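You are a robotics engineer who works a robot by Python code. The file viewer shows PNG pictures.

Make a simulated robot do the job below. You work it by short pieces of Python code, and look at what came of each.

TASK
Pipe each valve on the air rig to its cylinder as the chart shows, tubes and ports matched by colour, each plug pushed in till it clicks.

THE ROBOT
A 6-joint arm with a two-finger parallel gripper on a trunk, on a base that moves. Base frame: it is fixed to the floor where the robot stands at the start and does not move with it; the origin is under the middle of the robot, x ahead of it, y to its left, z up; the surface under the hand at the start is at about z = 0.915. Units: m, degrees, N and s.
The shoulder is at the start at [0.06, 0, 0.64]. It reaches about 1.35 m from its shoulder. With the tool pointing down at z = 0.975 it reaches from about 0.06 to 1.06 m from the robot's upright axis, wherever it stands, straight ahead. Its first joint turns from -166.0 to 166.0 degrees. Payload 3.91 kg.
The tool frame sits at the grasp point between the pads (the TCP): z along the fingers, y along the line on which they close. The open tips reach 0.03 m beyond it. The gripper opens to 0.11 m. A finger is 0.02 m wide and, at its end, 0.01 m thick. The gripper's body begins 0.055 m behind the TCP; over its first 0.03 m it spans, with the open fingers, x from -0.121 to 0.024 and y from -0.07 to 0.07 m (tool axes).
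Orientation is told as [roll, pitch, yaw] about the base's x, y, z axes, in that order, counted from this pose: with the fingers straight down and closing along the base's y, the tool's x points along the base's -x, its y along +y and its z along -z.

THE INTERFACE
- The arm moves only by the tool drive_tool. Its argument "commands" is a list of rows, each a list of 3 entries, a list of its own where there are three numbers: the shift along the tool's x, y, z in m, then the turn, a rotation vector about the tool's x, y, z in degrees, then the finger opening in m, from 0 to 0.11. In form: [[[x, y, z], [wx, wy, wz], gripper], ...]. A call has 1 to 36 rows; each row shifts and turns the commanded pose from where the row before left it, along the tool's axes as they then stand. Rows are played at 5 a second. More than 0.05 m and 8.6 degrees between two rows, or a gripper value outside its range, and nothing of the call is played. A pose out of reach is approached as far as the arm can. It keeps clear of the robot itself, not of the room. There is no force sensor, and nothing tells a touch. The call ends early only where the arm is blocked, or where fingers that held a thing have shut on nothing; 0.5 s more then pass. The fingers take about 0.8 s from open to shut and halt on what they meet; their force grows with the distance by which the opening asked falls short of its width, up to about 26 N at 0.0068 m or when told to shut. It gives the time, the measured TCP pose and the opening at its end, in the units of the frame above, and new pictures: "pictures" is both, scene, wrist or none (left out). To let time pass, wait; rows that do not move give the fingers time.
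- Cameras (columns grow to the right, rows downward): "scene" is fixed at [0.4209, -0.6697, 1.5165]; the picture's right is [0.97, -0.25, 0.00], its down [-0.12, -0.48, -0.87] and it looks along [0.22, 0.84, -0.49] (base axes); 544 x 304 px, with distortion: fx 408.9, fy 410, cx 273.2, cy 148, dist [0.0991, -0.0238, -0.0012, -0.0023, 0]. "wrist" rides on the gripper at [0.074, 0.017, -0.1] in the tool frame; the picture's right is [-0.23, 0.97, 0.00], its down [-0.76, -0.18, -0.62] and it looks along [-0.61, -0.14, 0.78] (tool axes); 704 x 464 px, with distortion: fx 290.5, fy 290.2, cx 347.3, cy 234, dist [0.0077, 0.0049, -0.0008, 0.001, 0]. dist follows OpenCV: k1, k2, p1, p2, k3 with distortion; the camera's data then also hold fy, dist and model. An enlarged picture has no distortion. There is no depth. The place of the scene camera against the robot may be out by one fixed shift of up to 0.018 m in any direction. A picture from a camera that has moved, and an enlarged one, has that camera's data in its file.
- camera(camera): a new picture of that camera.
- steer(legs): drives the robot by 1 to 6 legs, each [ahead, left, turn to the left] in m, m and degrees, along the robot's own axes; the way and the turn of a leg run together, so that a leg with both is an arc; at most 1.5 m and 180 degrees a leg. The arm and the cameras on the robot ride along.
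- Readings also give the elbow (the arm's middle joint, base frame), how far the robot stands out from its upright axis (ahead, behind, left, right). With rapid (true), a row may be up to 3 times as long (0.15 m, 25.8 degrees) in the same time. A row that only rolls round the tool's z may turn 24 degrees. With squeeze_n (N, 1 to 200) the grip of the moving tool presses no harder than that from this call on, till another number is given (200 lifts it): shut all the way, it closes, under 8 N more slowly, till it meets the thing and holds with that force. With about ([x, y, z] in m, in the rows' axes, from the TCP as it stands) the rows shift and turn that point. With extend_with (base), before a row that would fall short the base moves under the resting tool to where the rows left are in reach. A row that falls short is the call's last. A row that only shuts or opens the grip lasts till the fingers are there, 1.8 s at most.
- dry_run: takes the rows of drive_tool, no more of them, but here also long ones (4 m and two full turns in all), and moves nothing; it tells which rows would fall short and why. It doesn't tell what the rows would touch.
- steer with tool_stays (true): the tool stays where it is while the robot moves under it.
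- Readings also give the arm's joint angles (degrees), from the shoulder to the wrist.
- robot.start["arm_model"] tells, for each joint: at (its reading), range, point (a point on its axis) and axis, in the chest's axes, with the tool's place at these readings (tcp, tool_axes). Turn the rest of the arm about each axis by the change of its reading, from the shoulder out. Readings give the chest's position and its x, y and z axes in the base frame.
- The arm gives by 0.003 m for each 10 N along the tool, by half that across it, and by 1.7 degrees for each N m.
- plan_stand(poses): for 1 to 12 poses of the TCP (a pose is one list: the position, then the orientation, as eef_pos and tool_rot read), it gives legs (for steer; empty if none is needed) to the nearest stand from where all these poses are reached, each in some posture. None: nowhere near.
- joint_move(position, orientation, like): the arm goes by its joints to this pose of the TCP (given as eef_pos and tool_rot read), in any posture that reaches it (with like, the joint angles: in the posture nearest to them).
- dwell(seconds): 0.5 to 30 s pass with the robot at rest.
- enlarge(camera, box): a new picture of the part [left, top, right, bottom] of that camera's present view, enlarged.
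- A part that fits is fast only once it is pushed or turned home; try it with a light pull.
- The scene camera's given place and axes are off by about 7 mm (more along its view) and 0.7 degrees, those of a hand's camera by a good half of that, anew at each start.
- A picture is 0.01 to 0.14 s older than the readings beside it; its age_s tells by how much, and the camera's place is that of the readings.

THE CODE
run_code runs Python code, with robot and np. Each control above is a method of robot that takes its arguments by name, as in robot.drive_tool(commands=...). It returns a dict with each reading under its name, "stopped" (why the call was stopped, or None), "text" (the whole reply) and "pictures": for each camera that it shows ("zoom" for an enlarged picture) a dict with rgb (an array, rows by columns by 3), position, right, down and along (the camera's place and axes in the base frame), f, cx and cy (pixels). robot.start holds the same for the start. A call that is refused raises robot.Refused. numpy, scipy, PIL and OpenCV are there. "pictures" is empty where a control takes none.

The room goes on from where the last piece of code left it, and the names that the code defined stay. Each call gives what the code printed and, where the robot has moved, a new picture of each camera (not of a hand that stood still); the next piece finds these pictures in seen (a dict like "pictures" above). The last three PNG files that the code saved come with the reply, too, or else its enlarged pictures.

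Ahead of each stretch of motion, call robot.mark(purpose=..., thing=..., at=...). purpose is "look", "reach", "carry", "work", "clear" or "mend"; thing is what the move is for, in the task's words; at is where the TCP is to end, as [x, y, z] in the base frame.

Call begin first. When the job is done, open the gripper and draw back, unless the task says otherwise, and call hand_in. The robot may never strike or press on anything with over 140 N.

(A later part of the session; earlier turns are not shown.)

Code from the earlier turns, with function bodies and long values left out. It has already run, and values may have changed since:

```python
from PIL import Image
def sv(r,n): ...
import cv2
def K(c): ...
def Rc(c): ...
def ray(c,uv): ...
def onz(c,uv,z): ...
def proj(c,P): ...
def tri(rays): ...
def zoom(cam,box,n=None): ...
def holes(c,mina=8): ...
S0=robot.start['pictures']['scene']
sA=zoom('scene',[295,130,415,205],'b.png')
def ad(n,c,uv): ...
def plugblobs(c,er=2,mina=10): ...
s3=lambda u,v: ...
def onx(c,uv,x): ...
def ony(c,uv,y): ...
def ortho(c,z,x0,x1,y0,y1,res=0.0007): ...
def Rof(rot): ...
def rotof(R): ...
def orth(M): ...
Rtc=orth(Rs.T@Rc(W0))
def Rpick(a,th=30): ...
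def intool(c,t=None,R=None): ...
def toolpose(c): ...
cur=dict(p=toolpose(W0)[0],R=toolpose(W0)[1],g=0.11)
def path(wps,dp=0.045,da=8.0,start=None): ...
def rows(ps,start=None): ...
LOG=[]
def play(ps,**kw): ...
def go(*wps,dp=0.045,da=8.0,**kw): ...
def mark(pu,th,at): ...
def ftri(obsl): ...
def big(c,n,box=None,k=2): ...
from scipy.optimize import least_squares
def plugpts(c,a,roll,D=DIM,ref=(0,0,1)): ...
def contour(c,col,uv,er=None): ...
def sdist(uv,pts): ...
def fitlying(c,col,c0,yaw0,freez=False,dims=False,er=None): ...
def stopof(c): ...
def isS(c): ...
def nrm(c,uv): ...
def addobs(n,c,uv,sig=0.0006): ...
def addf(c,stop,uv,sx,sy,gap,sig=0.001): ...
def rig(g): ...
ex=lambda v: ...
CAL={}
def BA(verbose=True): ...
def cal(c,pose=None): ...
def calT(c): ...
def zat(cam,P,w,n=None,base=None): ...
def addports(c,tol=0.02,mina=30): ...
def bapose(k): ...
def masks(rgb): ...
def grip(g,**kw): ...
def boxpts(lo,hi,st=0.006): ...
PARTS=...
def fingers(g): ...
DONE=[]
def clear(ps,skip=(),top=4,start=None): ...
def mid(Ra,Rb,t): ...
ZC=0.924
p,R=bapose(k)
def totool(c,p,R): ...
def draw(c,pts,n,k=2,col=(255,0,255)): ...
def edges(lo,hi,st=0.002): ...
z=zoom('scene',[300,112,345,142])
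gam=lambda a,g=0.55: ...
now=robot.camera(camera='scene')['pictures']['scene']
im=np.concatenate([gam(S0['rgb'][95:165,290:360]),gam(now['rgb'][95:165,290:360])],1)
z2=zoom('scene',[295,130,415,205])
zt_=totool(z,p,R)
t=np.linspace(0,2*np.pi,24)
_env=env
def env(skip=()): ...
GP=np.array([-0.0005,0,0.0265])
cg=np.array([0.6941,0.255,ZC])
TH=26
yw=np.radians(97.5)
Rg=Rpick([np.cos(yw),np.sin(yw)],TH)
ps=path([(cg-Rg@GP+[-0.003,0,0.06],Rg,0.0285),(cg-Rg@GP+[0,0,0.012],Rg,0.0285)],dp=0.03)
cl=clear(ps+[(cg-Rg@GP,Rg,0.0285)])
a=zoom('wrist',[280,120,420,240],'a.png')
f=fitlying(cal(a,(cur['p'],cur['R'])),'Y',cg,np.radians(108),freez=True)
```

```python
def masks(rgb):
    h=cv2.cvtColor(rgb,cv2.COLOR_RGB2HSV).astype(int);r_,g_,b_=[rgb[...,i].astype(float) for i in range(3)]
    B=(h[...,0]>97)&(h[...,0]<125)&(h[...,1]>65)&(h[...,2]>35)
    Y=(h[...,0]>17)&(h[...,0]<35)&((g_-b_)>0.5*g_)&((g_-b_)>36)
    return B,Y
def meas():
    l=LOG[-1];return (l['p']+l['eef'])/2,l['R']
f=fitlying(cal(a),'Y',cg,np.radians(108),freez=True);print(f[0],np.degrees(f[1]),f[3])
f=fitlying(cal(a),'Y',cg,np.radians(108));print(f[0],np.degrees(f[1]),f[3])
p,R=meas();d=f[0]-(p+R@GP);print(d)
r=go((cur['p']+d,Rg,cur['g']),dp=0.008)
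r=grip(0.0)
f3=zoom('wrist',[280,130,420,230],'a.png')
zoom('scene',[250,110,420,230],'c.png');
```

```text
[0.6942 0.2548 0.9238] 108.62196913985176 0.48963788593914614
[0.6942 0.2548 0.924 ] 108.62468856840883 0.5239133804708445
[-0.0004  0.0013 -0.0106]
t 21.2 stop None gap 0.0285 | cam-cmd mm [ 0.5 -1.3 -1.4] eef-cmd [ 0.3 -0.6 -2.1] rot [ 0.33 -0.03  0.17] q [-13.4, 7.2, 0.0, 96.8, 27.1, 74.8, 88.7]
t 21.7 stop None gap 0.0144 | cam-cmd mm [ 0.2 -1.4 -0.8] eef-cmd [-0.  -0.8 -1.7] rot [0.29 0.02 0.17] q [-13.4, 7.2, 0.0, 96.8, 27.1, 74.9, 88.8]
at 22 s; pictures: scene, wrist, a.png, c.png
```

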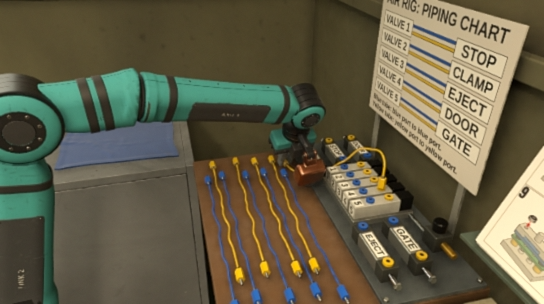

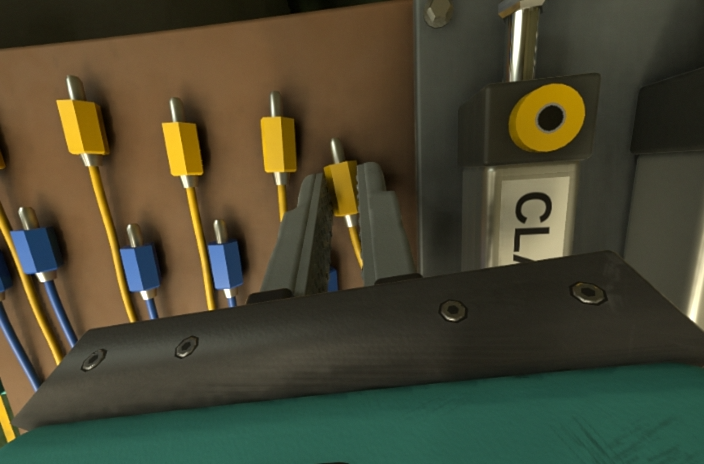

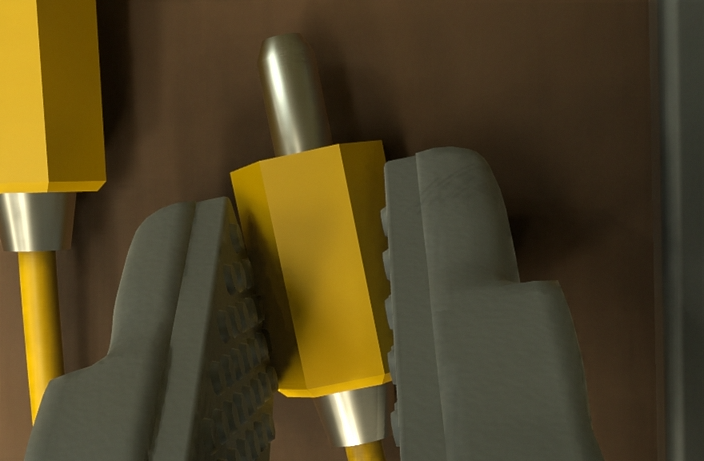

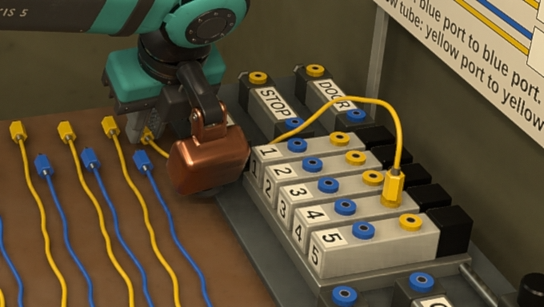

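```python
H={}
def held(col,th,n='a.png'):
    """plug in the tool frame, measured while it still lies on the table"""
    a=zoom('wrist',[280,125,420,230],n);p,R=meas();ax=np.array([np.cos(np.radians(th)),0,np.sin(np.radians(th))]);w=R@ax
    f=fitlying(cal(a),col,np.r_[(p+R@GP)[:2],ZC],np.arctan2(w[1],w[0]))
    g=R.T@(f[0]-p);H.update(col=col,th=th,ax=ax,g=g,tip=g+ax*0.0233,img=a)
    print('in hand',np.round(g*1e3,1),'yaw err',round(np.degrees(f[1]-np.arctan2(w[1],w[0])),1),'res',round(f[3],2))
def carrypath(name,psi=0,h=0.02,zmid=1.08,lift=0.045,xmid=None):
    Ra=cur['R'];Rb=Rof([0,-(90-H['th']),psi]);hov=CAL['P'][name]+[0,0,h]-Rb@H['tip']
    hd=np.array([np.cos(np.radians(psi)),np.sin(np.radians(psi)),0])
    m=cur['p']*0.55+hov*0.45;m[2]=zmid
    if xmid: m[0]=xmid
    return path([(cur['p']+[0,0,lift],mid(Ra,Rb,0.04),0),(m,mid(Ra,Rb,0.6),0),(hov-hd*0.012+[0,0,0.012],mid(Ra,Rb,0.98),0),(hov,Rb,0)])
def check(ps,lim=4,skip=()):
    cl=clear(ps,skip=skip);t=robot.dry_run(commands=rows(ps))['text'];print(len(ps),cl,t)
    assert cl[0][1]>lim and t.startswith('every row')
def wire(c,a):
    P=plugpts(c,a,0,ref=(1,0,0.01));o=[]
    for i in range(6):
        for j,k in((i,i+6),(i,(i+1)%6),(6+i,6+(i+1)%6)): o.append(np.linspace(P[j],P[k],7))
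    o.append(np.linspace(c-a*0.018,c+a*0.0233,25));return np.concatenate(o)
def aim(name):
    port=CAL['P'][name];p,R=meas();ob=[]
    near=sorted(CAL['P'],key=lambda n:np.linalg.norm(CAL['P'][n]-port+[0.02,0,0]))[:6]
    cw=cal(LOG[-1]['cam'])
    for n in near:
        uv=proj(cw,CAL['P'][n])[0]
        if n in DONE or not(20<uv[0]<684 and 5<uv[1]<250) or (CAL['P'][n]-cw['position'])@cw['along']<0.03: continue
        z=zat('wrist',CAL['P'][n],140);e=proj(cal(z),CAL['P'][n])[0]
        hs=[h for h in holes(z,100) if h[0]==n[-1] and np.hypot(h[1]-e[0],h[2]-e[1])<0.025*z['f']]
        if hs: ob.append((n,z,np.array(hs[0][1:3])))
    def res(x):
        return np.concatenate([x[:3]/0.0005,x[3:]/0.002]+[(proj(cal(z,(p+x[:3],ex(x[3:])@R)),CAL['P'][n])[0]-uv)/z['f']/(0.0006 if n==name else 0.0015) for n,z,uv in ob])
    s=least_squares(res,np.zeros(6),x_scale=1e-3,loss='soft_l1',f_scale=2);p2,R2=p+s.x[:3],ex(s.x[3:])@R
    d=p2+R2@H['tip']-port;print('ports',[o[0] for o in ob],'fix mm',np.round(s.x[:3]*1e3,1),'res',np.round(abs(s.fun).max(),1),'TIP-PORT',np.round(d*1e3,1),'axis',R2@H['ax'])
    H.update(base=cur['p']-d,name=name,ob=ob)
    Wp=np.r_[wire(p2+R2@H['g'],R2@H['ax']),[port]]
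    a=zoom('wrist',[260,75,430,230]);draw(cal(a,(p2,R2)),Wp,'a.png',1)
    b=zat('scene',port+[0,0,0.025],90);draw(cal(b),Wp,'b.png',2);H.update(sw=cal(a,(p2,R2)),ss=cal(b),pose=(p2,R2))
held('Y',26)
ps=carrypath('DOOR_Y',psi=-12,zmid=1.06);check(ps)
print(clear([(ps[-1][0]-[0,0,0.032],ps[-1][1],0.023)],start=dict(p=ps[-1][0],R=ps[-1][1],g=0),top=7))
mark('carry','yellow tube plug to DOOR yellow port',ps[-1][0]-[0,0,0.02])
r=play(ps);aim('DOOR_Y')
```

```text
in hand [ 0.7 -0.1 27.3] yaw err -0.3 res 4.78
15 [(('box', 'valves'), 17.0, 0), (('box', 'CLAMP'), 18.7, 0), (('box', 'portCLAMP_B'), 21.2, 0), (('fing', 'plate'), 21.7, 0)] every row is in reach
[(('fing', 'portDOOR_Y'), 2.9, 0), (('fing', 'DOOR'), 7.5, 0), (('cam', 'CLAMP'), 21.5, 0), (('cam', 'plate'), 23.1, 0), (('fing', 'portSTOP_Y'), 25.2, 0), (('fing', 'STOP'), 25.6, 0), (('cam', 'portCLAMP_Y'), 27.4, 0)]
t 25.4 stop None gap 0.0144 | cam-cmd mm [-0.6  1.1 -1.1] eef-cmd [-1.   0.   1.3] rot [0.01 0.09 0.09] q [-26.7, 11.4, 0.0, 93.5, -66.8, 37.7, 81.0]
ports ['DOOR_Y', 'DOOR_B'] fix mm [-0.2 -2.2  0.6] res 4.3 TIP-PORT [-1.1 -1.6 20.6] axis [-0.0016 -0.0003 -1.    ]
at 25 s; pictures: scene, wrist, a.png, b.png
```

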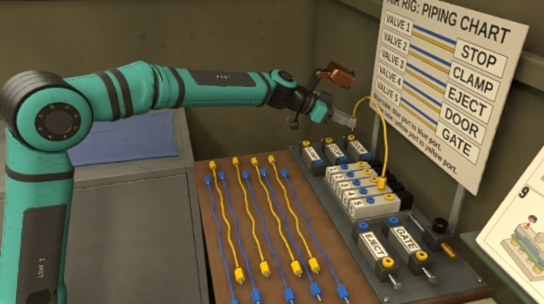

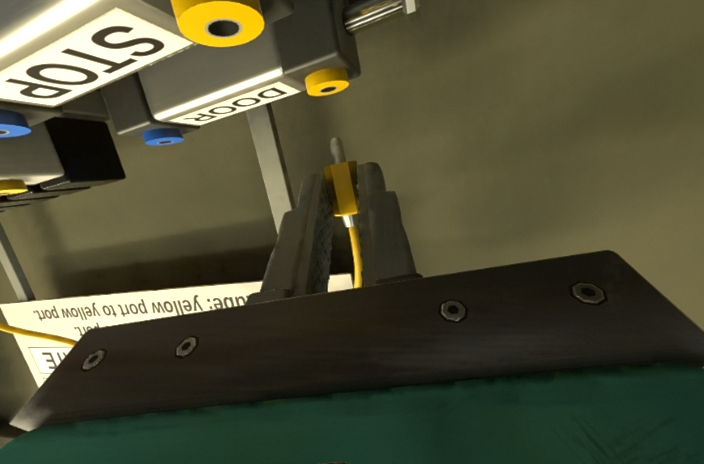

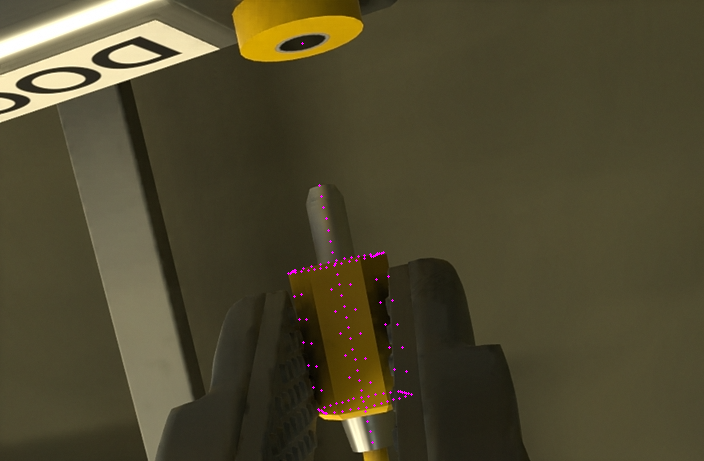

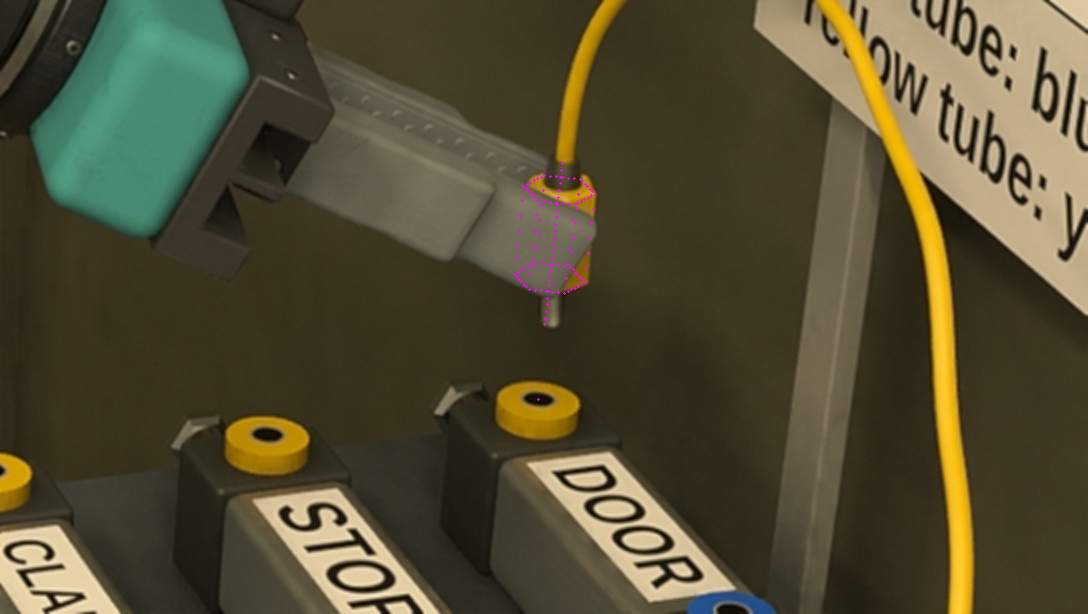

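```python
def tipfix(uw,us):
    t,e=tri([ray(H['sw'],uw),ray(H['ss'],np.array(us)/2-0.25)]);d=t-CAL['P'][H['name']];print('tip-port',np.round(d*1e3,1),e);H['base']=cur['p']-d
def dz(): return (meas()[0]-cur['p'])[2]
def insert(press=0.016,pull=0.008):
    b=H['base'];R=cur['R'];name=H['name'];z0=dz()
    mark('work','push the plug into port '+name+' till it clicks',b-[0,0,0.012])
    play([(b+[0,0,h],R,0) for h in(0.010,0.003,-0.001,-0.005)]);d1=dz()-z0
    im=[zoom('wrist',[280,120,410,205])['rgb']]
    if d1>0.003:
        Image.fromarray(gam(im[0],.7)).save('a.png');raise RuntimeError('stem not in: %.4f'%d1)
    play([(b+[0,0,h],R,0) for h in(-0.009,-0.013,-press)]);d2=dz()-z0;im.append(zoom('wrist',[280,120,410,205])['rgb']);s1=zat('scene',CAL['P'][name]+[0,0,0.02],90)['rgb']
    mark('work','light pull on the plug in port '+name,b-[0,0,pull])
    play([(b+[0,0,h],R,0) for h in(-0.012,-pull)]);d3=dz()-z0;im.append(zoom('wrist',[280,120,410,205])['rgb']);s2=zat('scene',CAL['P'][name]+[0,0,0.02],90)['rgb']
    print('give mm: entry %.1f press %.1f pull %.1f; depth pressed %.1f pulled %.1f'%(d1*1e3,d2*1e3,d3*1e3,(press-d2)*1e3,(pull-d3)*1e3))
    Image.fromarray(gam(np.concatenate([i[:,100:560] for i in im],1),.7)).save('a.png');Image.fromarray(np.concatenate([s1,s2],1)).save('b.png')
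    H['neutral']=b-[0,0,((press-d2)+(pull-d3))/2]
tipfix((321,184),(550,324))
insert()
```

```text
tip-port [ 0.3 -1.6 20.5] [0.0001, 0.0001]
t 26.7 stop None gap 0.0144 | cam-cmd mm [-0.9 -0.1  0.1] eef-cmd [-0.5 -0.3  0.3] rot [ 0.1   0.01 -0.1 ] q [-26.8, 12.0, 0.0, 95.5, -70.1, 36.9, 85.2]
t 27.7 stop None gap 0.0144 | cam-cmd mm [ 0.4 -0.5  2.6] eef-cmd [-1.2  0.5  1.7] rot [-0.16 -0.12 -0.1 ] q [-26.9, 12.3, 0.0, 96.2, -71.7, 36.7, 87.0]
t 28.5 stop None gap 0.0144 | cam-cmd mm [-0.2 -2.1 -4.2] eef-cmd [-0.7  0.5 -5.9] rot [ 0.09  0.78 -0.33] q [-26.8, 12.3, 0.0, 95.8, -69.7, 37.0, 85.1]
give mm: entry 0.1 press 2.1 pull -5.1; depth pressed 13.9 pulled 13.1
at 28 s; pictures: scene, wrist, a.png, b.png
```

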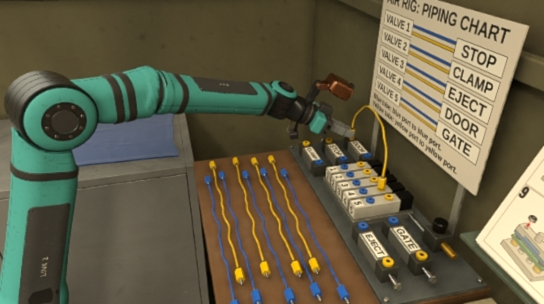

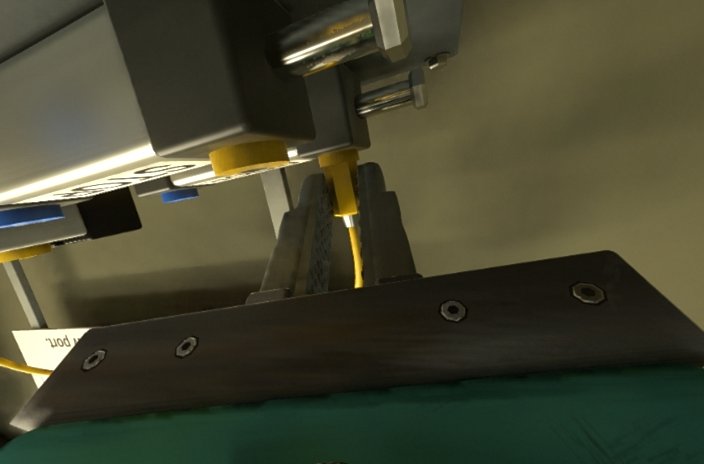

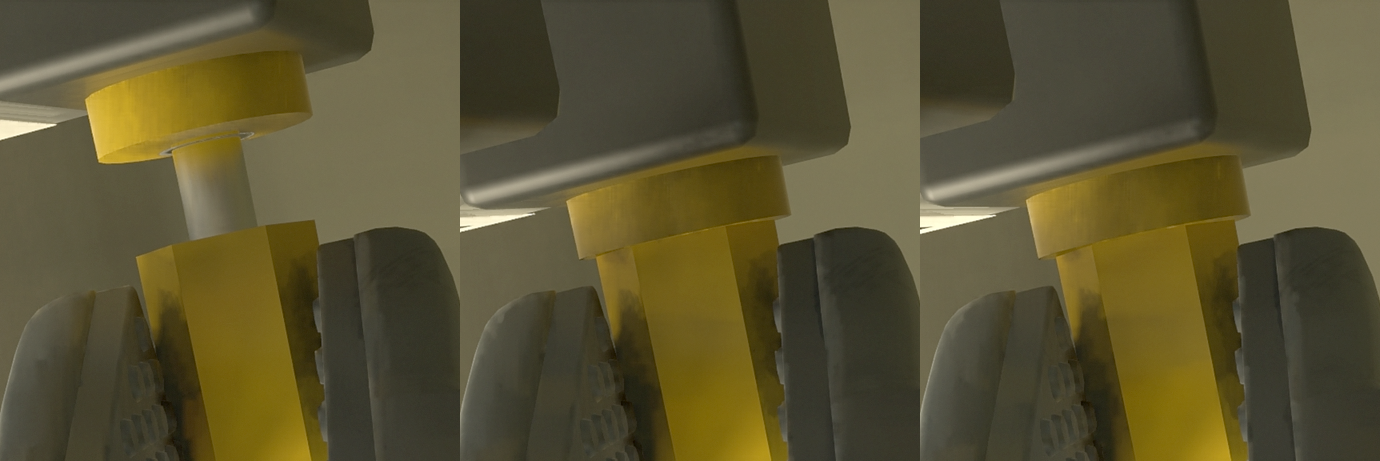

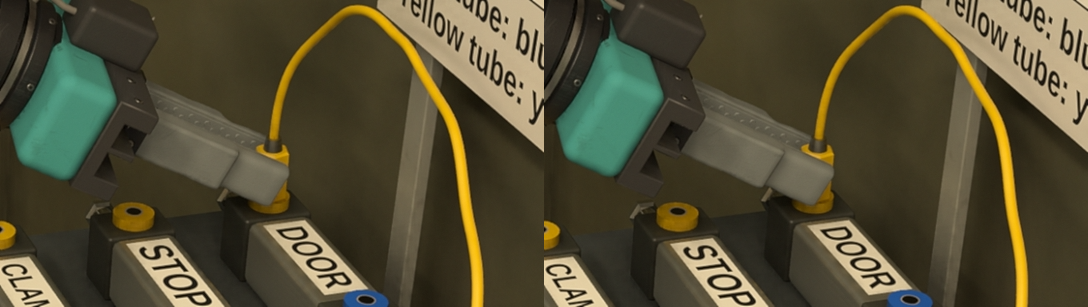

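```python
def release_to(c,yaw,th,thing,h=0.03,zmid=1.10,xmid=None,back=0.04,g=0.029,up=0.05,lim=4):
    R=cur['R'];pn=H['neutral'];name=H['name']
    Rg=Rpick([np.cos(np.radians(yaw)),np.sin(np.radians(yaw))],th);end=np.array([c[0],c[1],ZC])-Rg@GP
    hd=R[:,2]*[1,1,0];hd/=np.linalg.norm(hd)
    w1=pn-R[:,2]*back;w2=w1-hd*0.035+[0,0,up]
    m=w2*0.4+end*0.6;m[2]=max(zmid,end[2]+h+0.02)
    if xmid: m[0]=xmid
    st=dict(p=pn,R=R,g=0.023)
    wp=[(w1,R,0.023),(w2,mid(R,Rg,0.1),0.023),(m,mid(R,Rg,0.62),g)]
    if h<0.06: wp.append((end+[0,0,h+0.035],mid(R,Rg,0.97),g))
    ps=path(wp+[(end+[0,0,h],Rg,g)],start=st)
    check(ps,lim=lim,skip=[name])
    mark('clear','plug in port '+name,w1)
    play([(pn,R,0),(pn,R,0.023)])
    if name not in DONE: DONE.append(name)
    mark('reach',thing,end);play(ps);H.update(th=th,thing=thing)
def find(col,c,yaw,n='a.png',w=130):
    c=np.array([c[0],c[1],ZC]);a=zat('wrist',c,w);f=fitlying(cal(a),col,c,np.radians(yaw));fz=fitlying(cal(a),col,f[0],f[1],freez=True)
    print('plug',f[0],'yaw',round(np.degrees(f[1]),1),'res',round(f[3],2),'free z',fz[0],round(fz[3],2))
    H.update(c=f[0],yaw=f[1],res=f[3],col=col,zfree=fz[0][2]);Image.fromarray(a['rgb']).save(n);return f
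def grasp(dyaw=0,th=None,lim=3):
    th=th or H['th'];y=H['yaw']+np.radians(dyaw);Rg=Rpick([np.cos(y),np.sin(y)],th);p,R=meas()
    end=H['c']-Rg@GP;off=cur['p']-p
    cl=clear([(end,Rg,cur['g'])],start=dict(p=end,R=Rg,g=cur['g']));print(cl);assert [c for c in cl if c[0]!=('fing','table')][0][1]>lim
    wp=[(end+off+[0,0,0.014],Rg,cur['g'])] if p[2]-end[2]>0.02 else []
    ps=(path(wp,dp=0.03) if wp else [])+[(end+off+[0,0,0.005],Rg,cur['g']),(end+off,Rg,cur['g'])]
    mark('reach',H['thing'],end);play(ps);grip(0.0);held(H['col'],th,'c.png')
    assert 0.0115<LOG[-1]['gap']<0.0165
release_to((0.6716,-0.198),-90,27,'first plug of the blue tube for valve 4',xmid=0.70)
find('B',(0.6716,-0.198),-90)
zoom('scene',[290,80,420,220],'c.png');
```

```text
18 [(('fing', 'DOOR'), 18.2, 0), (('fing', 'portDOOR_Y'), 18.8, 0), (('fing', 'portSTOP_Y'), 24.0, 0), (('fing', 'STOP'), 25.5, 0)] every row is in reach
t 29.4 stop None gap 0.0225 | cam-cmd mm [ 0.8  0.2 -1.6] eef-cmd [-0.5  0.4 -2. ] rot [-0.17  0.38 -0.23] q [-26.8, 12.3, 0.0, 96.1, -70.9, 36.9, 86.2]
t 34.1 stop None gap 0.0286 | cam-cmd mm [-0.6 -2.5 -1.7] eef-cmd [ 0.7 -1.5 -1.6] rot [ 0.2  -0.1   0.11] q [8.9, 2.3, 0.0, 99.7, -27.4, 75.0, -92.3]
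plug [ 0.6726 -0.1997  0.924 ] yaw -90.7 res 0.91 free z [ 0.6727 -0.1996  0.9227] 0.56
at 34 s; pictures: scene, wrist, a.png, c.png
```

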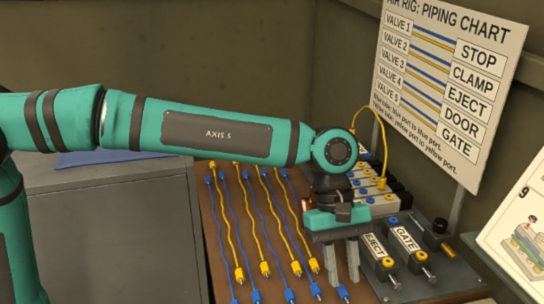

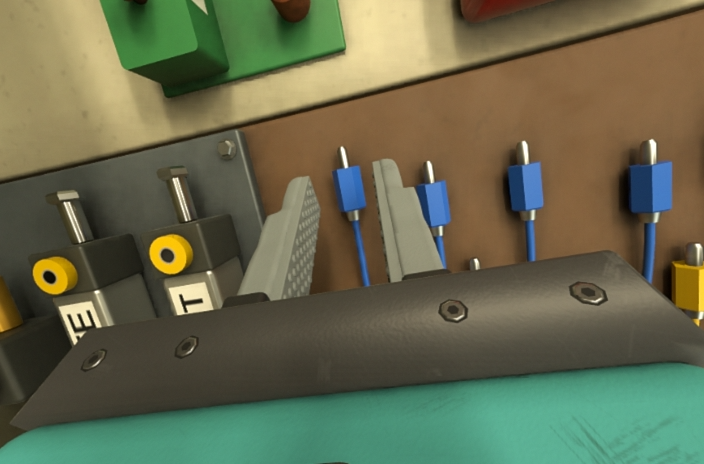

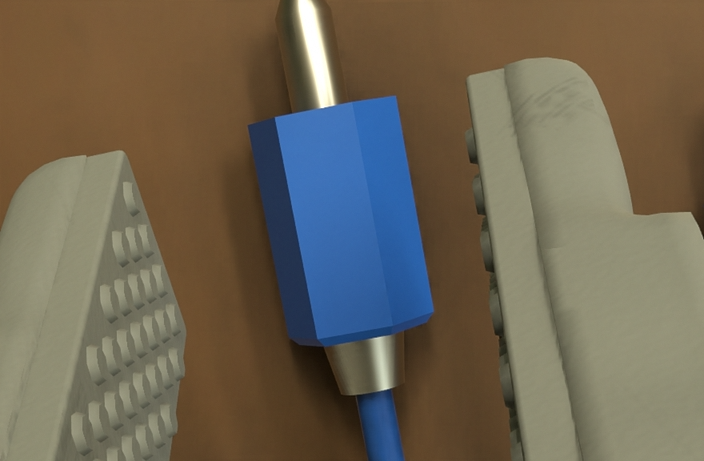

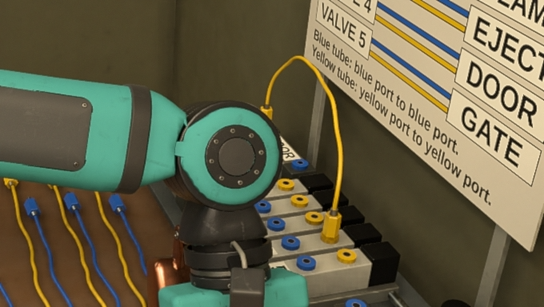

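```python
H['c'][2]=0.9235
grasp()
ps=carrypath('V4_B',psi=0,zmid=1.06);check(ps)
def seatclear(ps,top=5): print('seated',clear([(ps[-1][0]-[0,0,0.032],ps[-1][1],0.023)],start=dict(p=ps[-1][0],R=ps[-1][1],g=0),top=top))
seatclear(ps)
mark('carry','blue tube plug to valve 4 blue port',ps[-1][0]-[0,0,0.02])
r=play(ps);aim('V4_B')
```

```text
[(('fing', 'table'), 0.6, 0), (('box', 'table'), 13.3, 0), (('box', 'plate'), 25.0, 0), (('body', 'EJECT'), 28.5, 0)]
t 35.2 stop None gap 0.0286 | cam-cmd mm [ 0.1 -1.2 -2.1] eef-cmd [-0.3  1.3 -2.5] rot [ 0.19 -0.05  0.31] q [8.8, 2.9, 0.0, 102.1, -27.8, 72.7, -90.4]
t 35.8 stop None gap 0.0145 | cam-cmd mm [ 0.3 -1.3 -2.2] eef-cmd [-0.2  1.2 -2.6] rot [ 0.21 -0.02 -0.19] q [8.8, 3.0, 0.0, 101.9, -27.8, 73.0, -90.0]
in hand [ 0.9  0.2 25.8] yaw err 0.1 res 2.57
16 [(('fing', 'table'), 23.5, 0), (('fing', 'portV4_B'), 34.0, 15), (('fing', 'portV5_B'), 35.0, 15), (('fing', 'portV3_B'), 35.1, 15)] every row is in reach
seated [(('fing', 'portV4_B'), 3.1, 0), (('fing', 'portV5_B'), 4.6, 0), (('fing', 'portV3_B'), 5.0, 0), (('fing', 'valves'), 6.6, 0), (('fing', 'plugV4_Y'), 28.9, 0)]
t 39.8 stop None gap 0.0145 | cam-cmd mm [ 0.6  0.5 -0.9] eef-cmd [ 0.2 -0.6 -1.2] rot [ 0.08 -0.04  0.1 ] q [-1.0, -4.6, 0.0, 110.4, -4.4, 11.1, 4.8]
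ports ['V4_B', 'V5_B', 'V3_B', 'V2_B', 'V5_Y'] fix mm [0.2 0.1 0.8] res 1.6 TIP-PORT [ 0.7  0.1 19.8] axis [ 0.0011  0.0011 -1.    ]
at 40 s; pictures: scene, wrist, c.png, a.png, b.png
```

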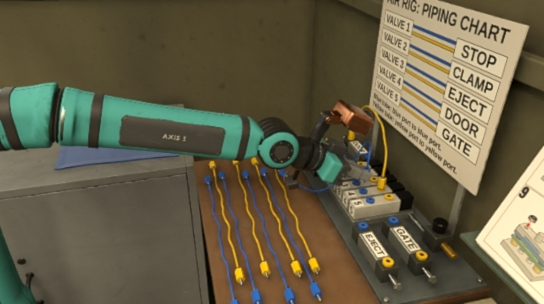

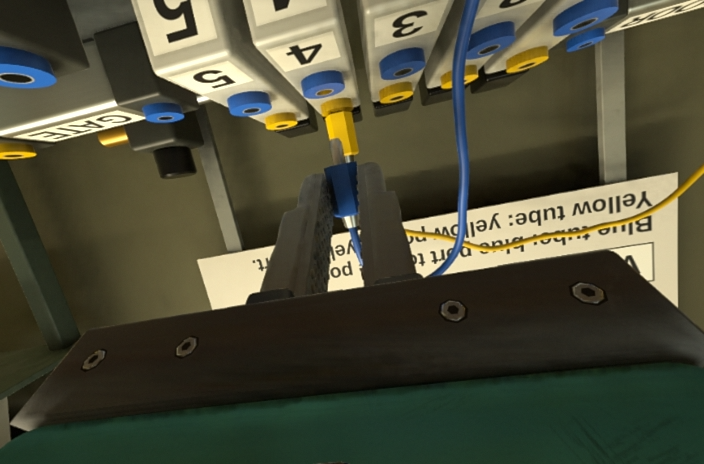

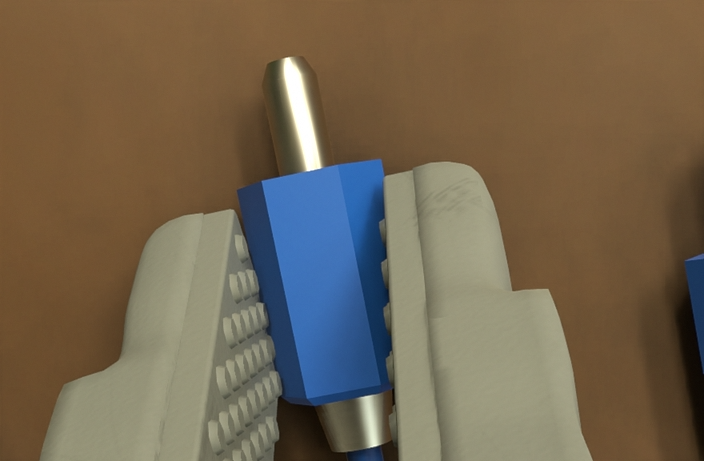

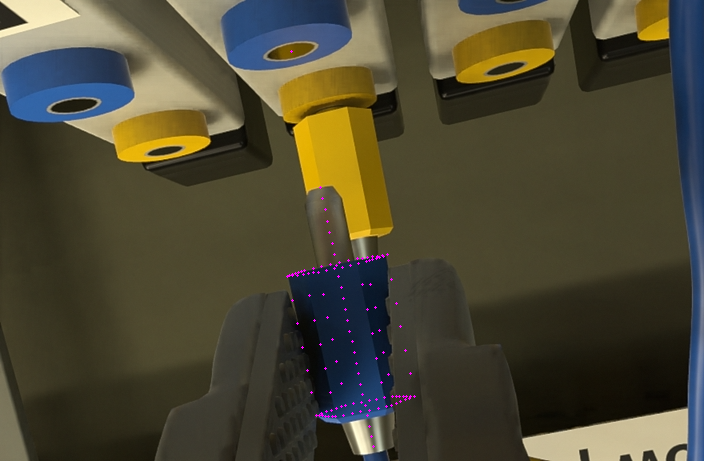

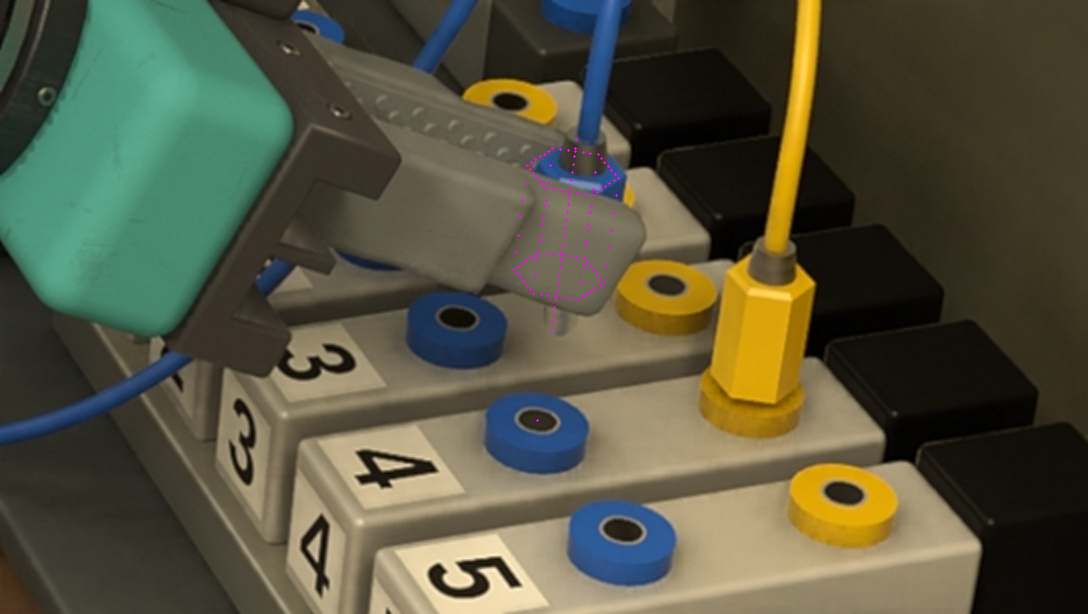

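```python
tipfix((321,186),(557,331))
big(zoom('scene',[260,100,410,220]),'a.png')
z=zat('wrist',CAL['P']['V4_Y'],118);Image.fromarray(gam(z['rgb'],.7)).save('b.png')
```

```text
tip-port [ 1.8  0.1 19.5] [0.0001, 0.0001]
at 40 s; pictures: a.png, b.png
```

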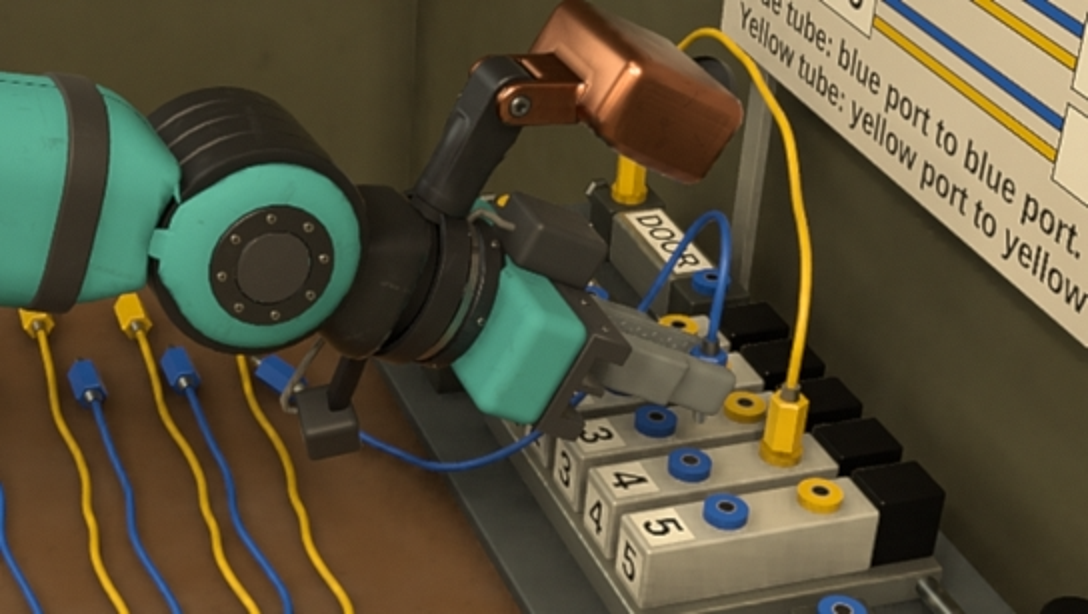

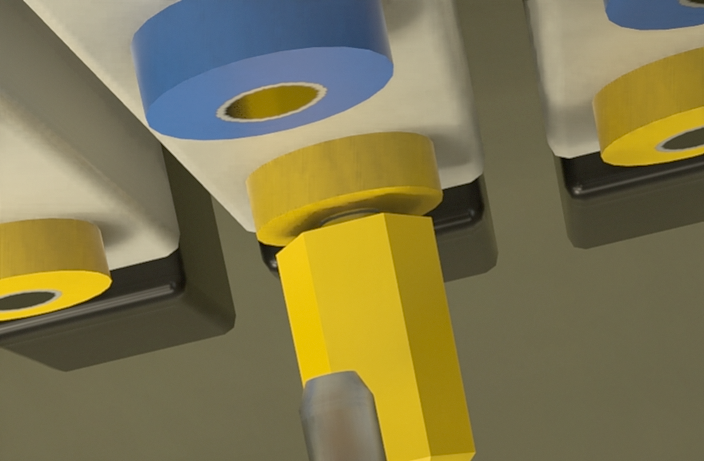

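```python
insert(press=0.0165,pull=0.0085)
b=zat('scene',CAL['P']['V4_B']+[0.02,0,0.02],70);draw(cal(b),np.r_[wire(CAL['P']['V4_B']+[0,0,0.01125],np.array([0,0,-1.])),wire(CAL['P']['V4_Y']+[0,0,0.01125],np.array([0,0,-1.]))],'c.png',3)
```

```text
t 41.2 stop None gap 0.0145 | cam-cmd mm [-0.5  0.3  0.2] eef-cmd [ 0.7 -0.9  0. ] rot [ 0.04 -0.27  0.18] q [-0.9, -4.3, 0.0, 112.8, -4.9, 8.1, 5.3]
t 42.2 stop None gap 0.0145 | cam-cmd mm [0.  0.6 2.8] eef-cmd [-0.3 -0.4  3.1] rot [ 0.12 -0.68  0.19] q [-0.9, -4.1, 0.0, 113.7, -5.7, 6.6, 6.1]
t 42.9 stop None gap 0.0145 | cam-cmd mm [-0.1 -0.4 -4. ] eef-cmd [ 0.4  0.  -4.3] rot [-0.    0.31  0.2 ] q [-0.9, -4.1, 0.0, 113.2, -4.9, 8.0, 5.3]
give mm: entry 1.2 press 4.0 pull -3.1; depth pressed 12.5 pulled 11.6
at 43 s; pictures: scene, wrist, a.png, b.png, c.png
```

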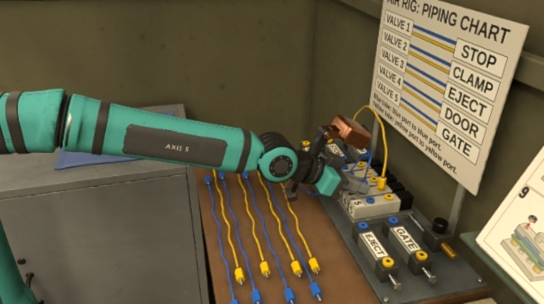

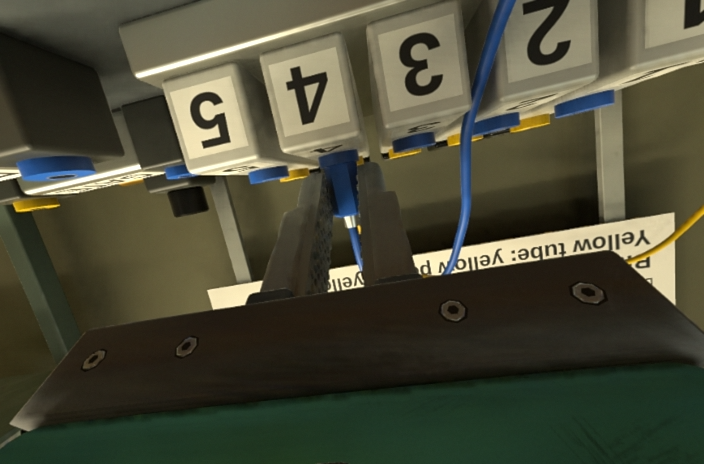

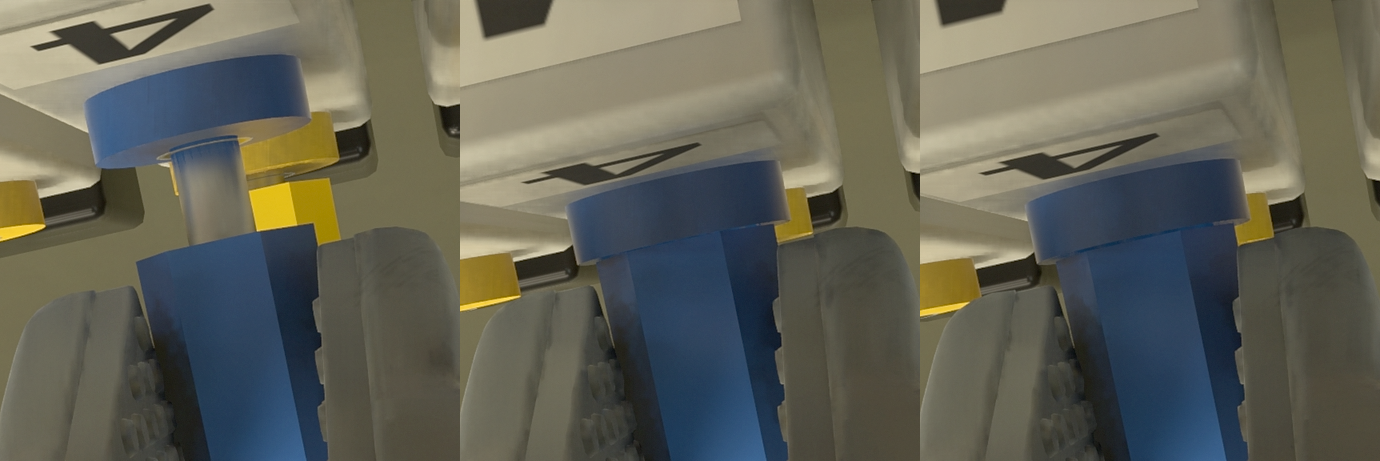

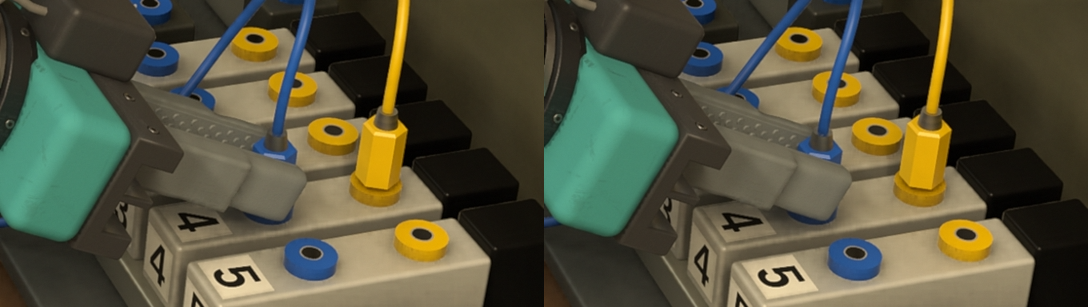

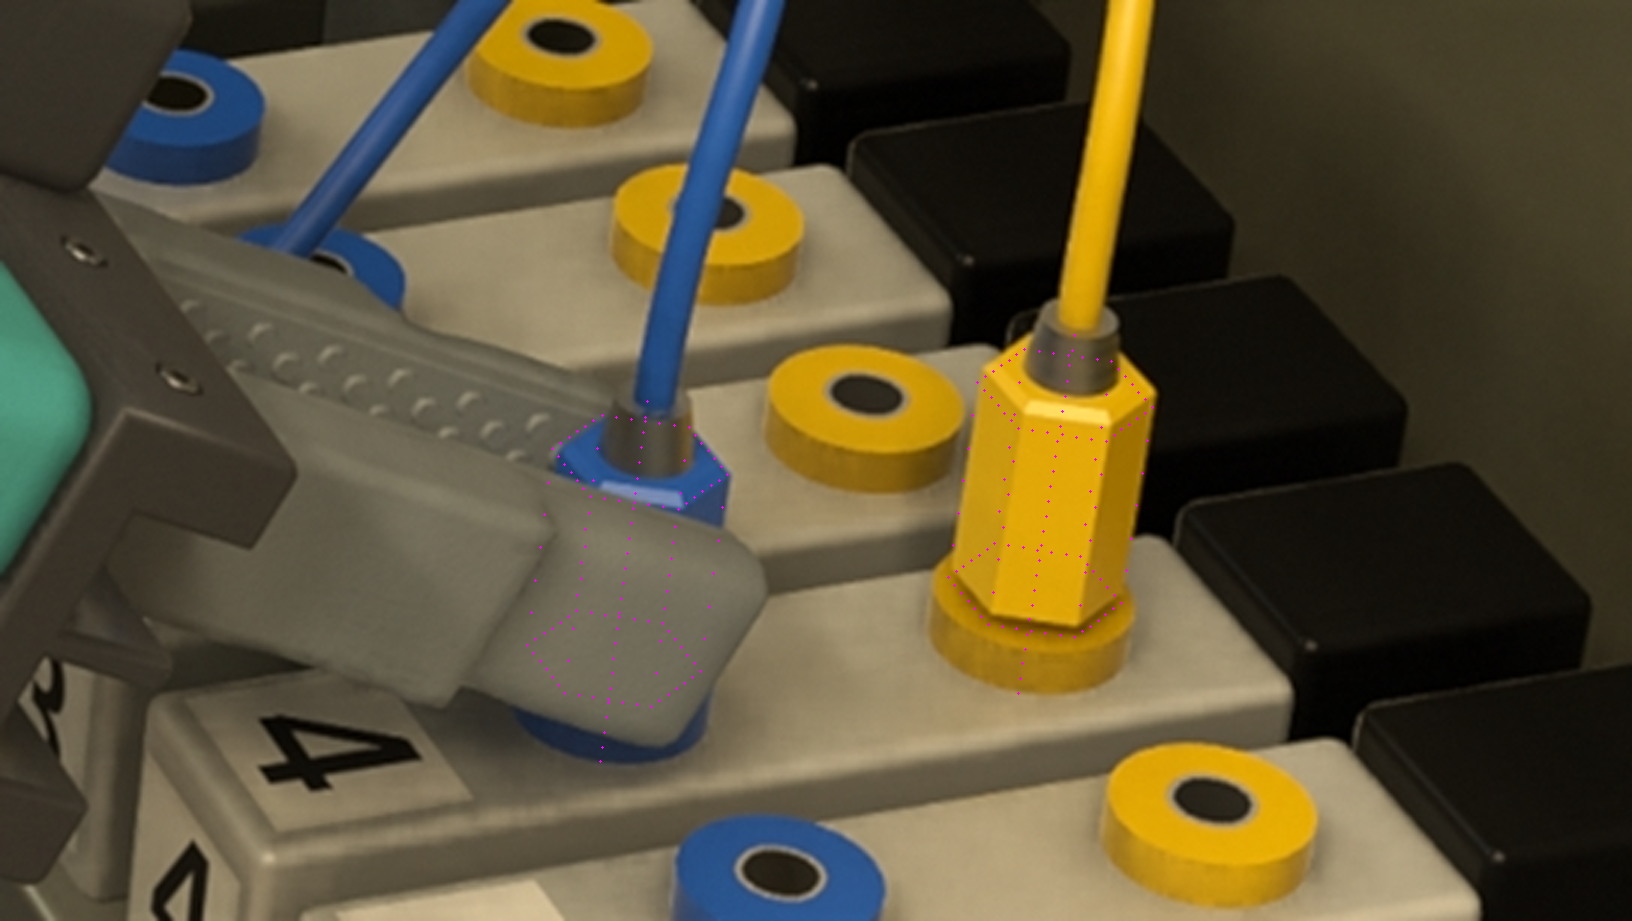

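```python
R=cur['R'];pn=H['neutral']
mark('clear','plug in port V4_B',pn)
play([(pn,R,0),(pn,R,0.023)]);DONE.append('V4_B')
q=pn+CAL['P']['V4_Y']-CAL['P']['V4_B']+[0,0,0.002]
mark('mend','yellow plug of valve 4, 1 mm proud',q)
play([(pn+[0.012,0,0.002],R,0.023),(pn+[0.03,0,0.002],R,0.023),(q,R,0.023)]);grip(0)
i1=zoom('wrist',[280,120,410,205])['rgb'];s1=zat('scene',CAL['P']['V4_Y']+[0,0,0.02],70)
mark('work','press the yellow plug of valve 4 home',q-[0,0,0.0012])
play([(q-[0,0,0.003],R,0),(q-[0,0,0.0058],R,0)])
s2=zat('scene',CAL['P']['V4_Y']+[0,0,0.02],70)
Wp=wire(CAL['P']['V4_Y']+[0,0,0.01125],np.array([0,0,-1.]))
draw(cal(s1),Wp,'a.png',2);draw(cal(s2),Wp,'b.png',2)
```

```text
t 43.6 stop None gap 0.0224 | cam-cmd mm [ 0.2 -0.8  0. ] eef-cmd [ 0.1 -1.  -0.5] rot [-0.05  0.15  0.27] q [-0.9, -4.1, 0.0, 113.2, -5.3, 7.9, 5.6]
t 44.8 stop None gap 0.0224 | cam-cmd mm [-0.2 -0.8 -1.2] eef-cmd [-1.3  0.6 -2. ] rot [-0.09  0.16  0.09] q [-0.9, 0.0, 0.0, 108.8, -5.0, 8.2, 5.3]
t 45.4 stop None gap 0.0145 | cam-cmd mm [ 0.  -1.  -1.3] eef-cmd [-1.1  0.3 -2.2] rot [-0.09  0.23  0.1 ] q [-0.9, 0.0, 0.0, 108.8, -4.7, 8.3, 5.0]
t 46.1 stop None gap 0.0145 | cam-cmd mm [-0.4 -0.6  5. ] eef-cmd [-1.2  0.4  3.5] rot [-0.09  0.02  0.15] q [-0.9, 0.0, 0.0, 108.9, -5.3, 7.9, 5.6]
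at 46 s; pictures: scene, wrist, a.png, b.png
```

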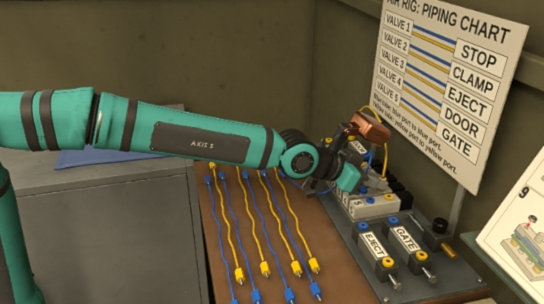

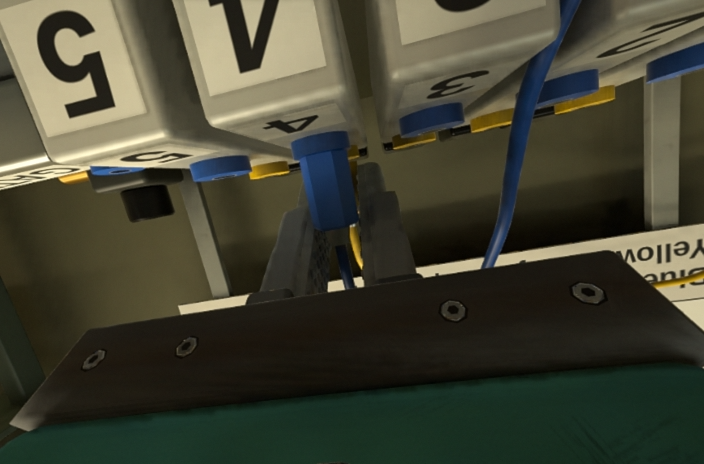

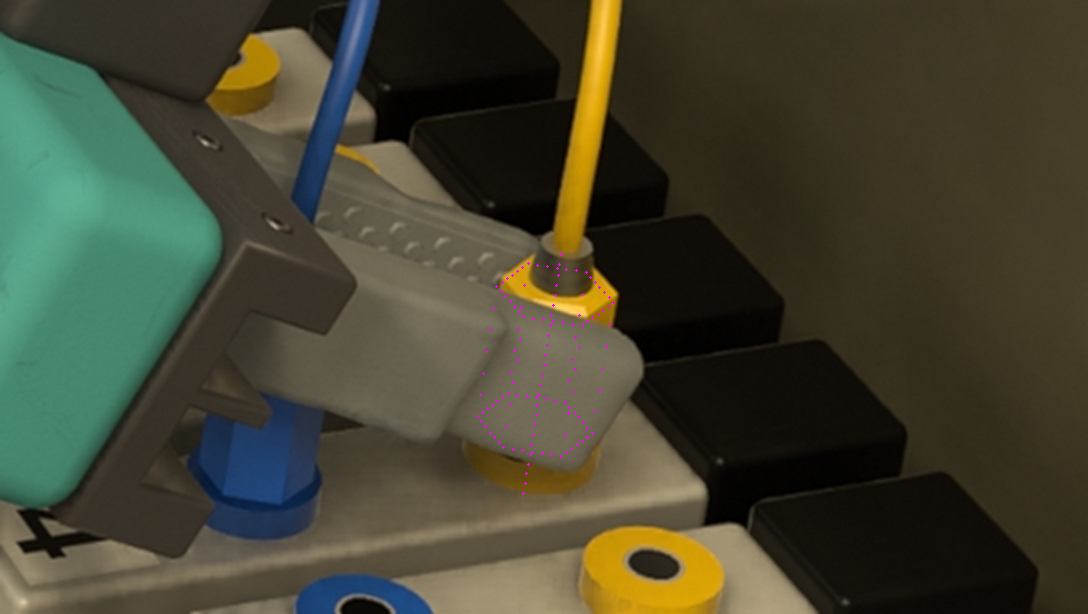

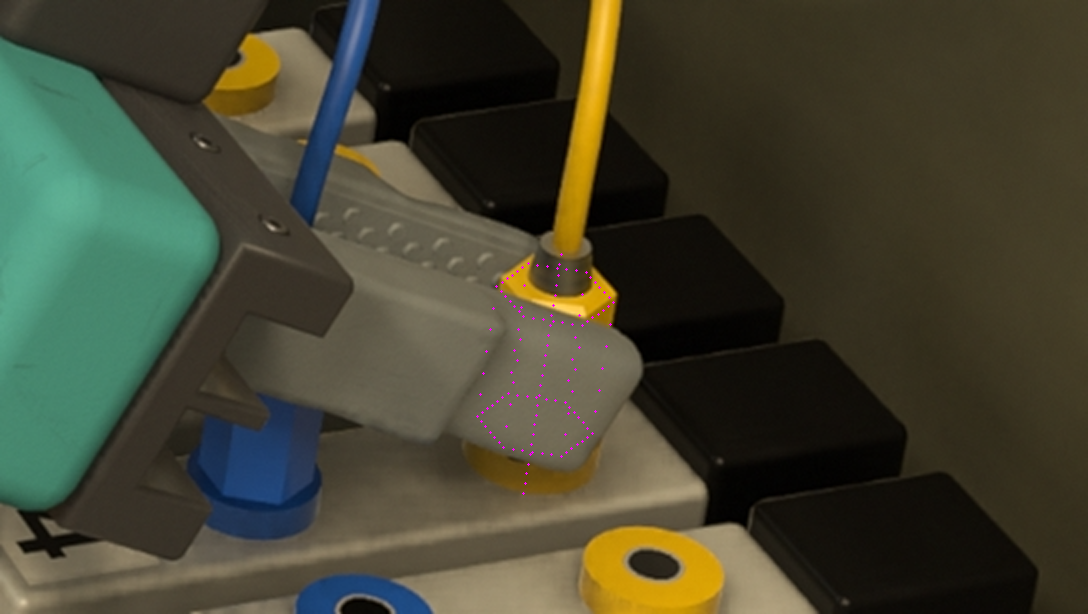

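```python
H.update(neutral=q,name='V4_Y')
DONE.remove('V4_B')
release_to((0.672,0.207),108,27,'other plug of the blue tube of valve 4',h=0.10,zmid=1.14,back=0.07,up=0.06)
DONE.append('V4_B')
b=zat('scene',np.array([0.672,0.207,ZC]),90);f=fitlying(cal(b),'B',np.array([0.672,0.207,ZC]),np.radians(115));print(f[0],np.degrees(f[1]),f[3])
find('B',f[0],np.degrees(f[1]))
zoom('scene',[250,100,420,230],'c.png')
def options(ths=(27,),dys=(0,-5,-10,-15)):
    for th in ths:
        for dy in dys:
            y=H['yaw']+np.radians(dy);Rg=Rpick([np.cos(y),np.sin(y)],th);e=H['c']-Rg@GP
            print(th,dy,clear([(e,Rg,0.029)],start=dict(p=e,R=Rg,g=.029)))
options()
```

```text
16 [(('fing', 'portV4_B'), 13.6, 0), (('fing', 'portV5_B'), 14.1, 0), (('fing', 'valves'), 14.1, 0), (('fing', 'portV3_B'), 14.3, 0)] every row is in reach
t 47.1 stop None gap 0.0228 | cam-cmd mm [-0.4 -0.7 -0.7] eef-cmd [-1.2  0.2 -2.2] rot [-0.08 -0.01  0.16] q [-0.9, 0.0, 0.0, 108.9, -5.2, 7.9, 5.5]
t 51.0 stop None gap 0.0286 | cam-cmd mm [ 1.   0.9 -0.7] eef-cmd [ 0.9 -0.5 -0.7] rot [ 0.27  0.01 -0.25] q [-9.4, 5.2, 0.0, 89.0, 26.8, 89.8, 80.6]
[0.6753 0.2007 0.924 ] 109.2556560904238 0.8165496859339783
plug [0.6758 0.2016 0.924 ] yaw 111.4 res 0.42 free z [0.6757 0.2016 0.9239] 0.41
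27 0 [(('box', 'valves'), 0.7, 0), (('fing', 'table'), 1.1, 0), (('box', 'vbase'), 1.6, 0), (('box', 'plate'), 5.8, 0)]
27 -5 [(('fing', 'table'), 1.1, 0), (('box', 'plate'), 6.1, 0), (('box', 'vbase'), 11.6, 0), (('box', 'valves'), 11.9, 0)]
27 -10 [(('fing', 'table'), 1.1, 0), (('box', 'plate'), 8.8, 0), (('box', 'table'), 13.8, 0), (('box', 'vbase'), 22.9, 0)]
27 -15 [(('fing', 'table'), 1.1, 0), (('box', 'plate'), 13.3, 0), (('box', 'table'), 13.8, 0), (('fing', 'plate'), 25.2, 0)]
at 51 s; pictures: scene, wrist, a.png, c.png
```

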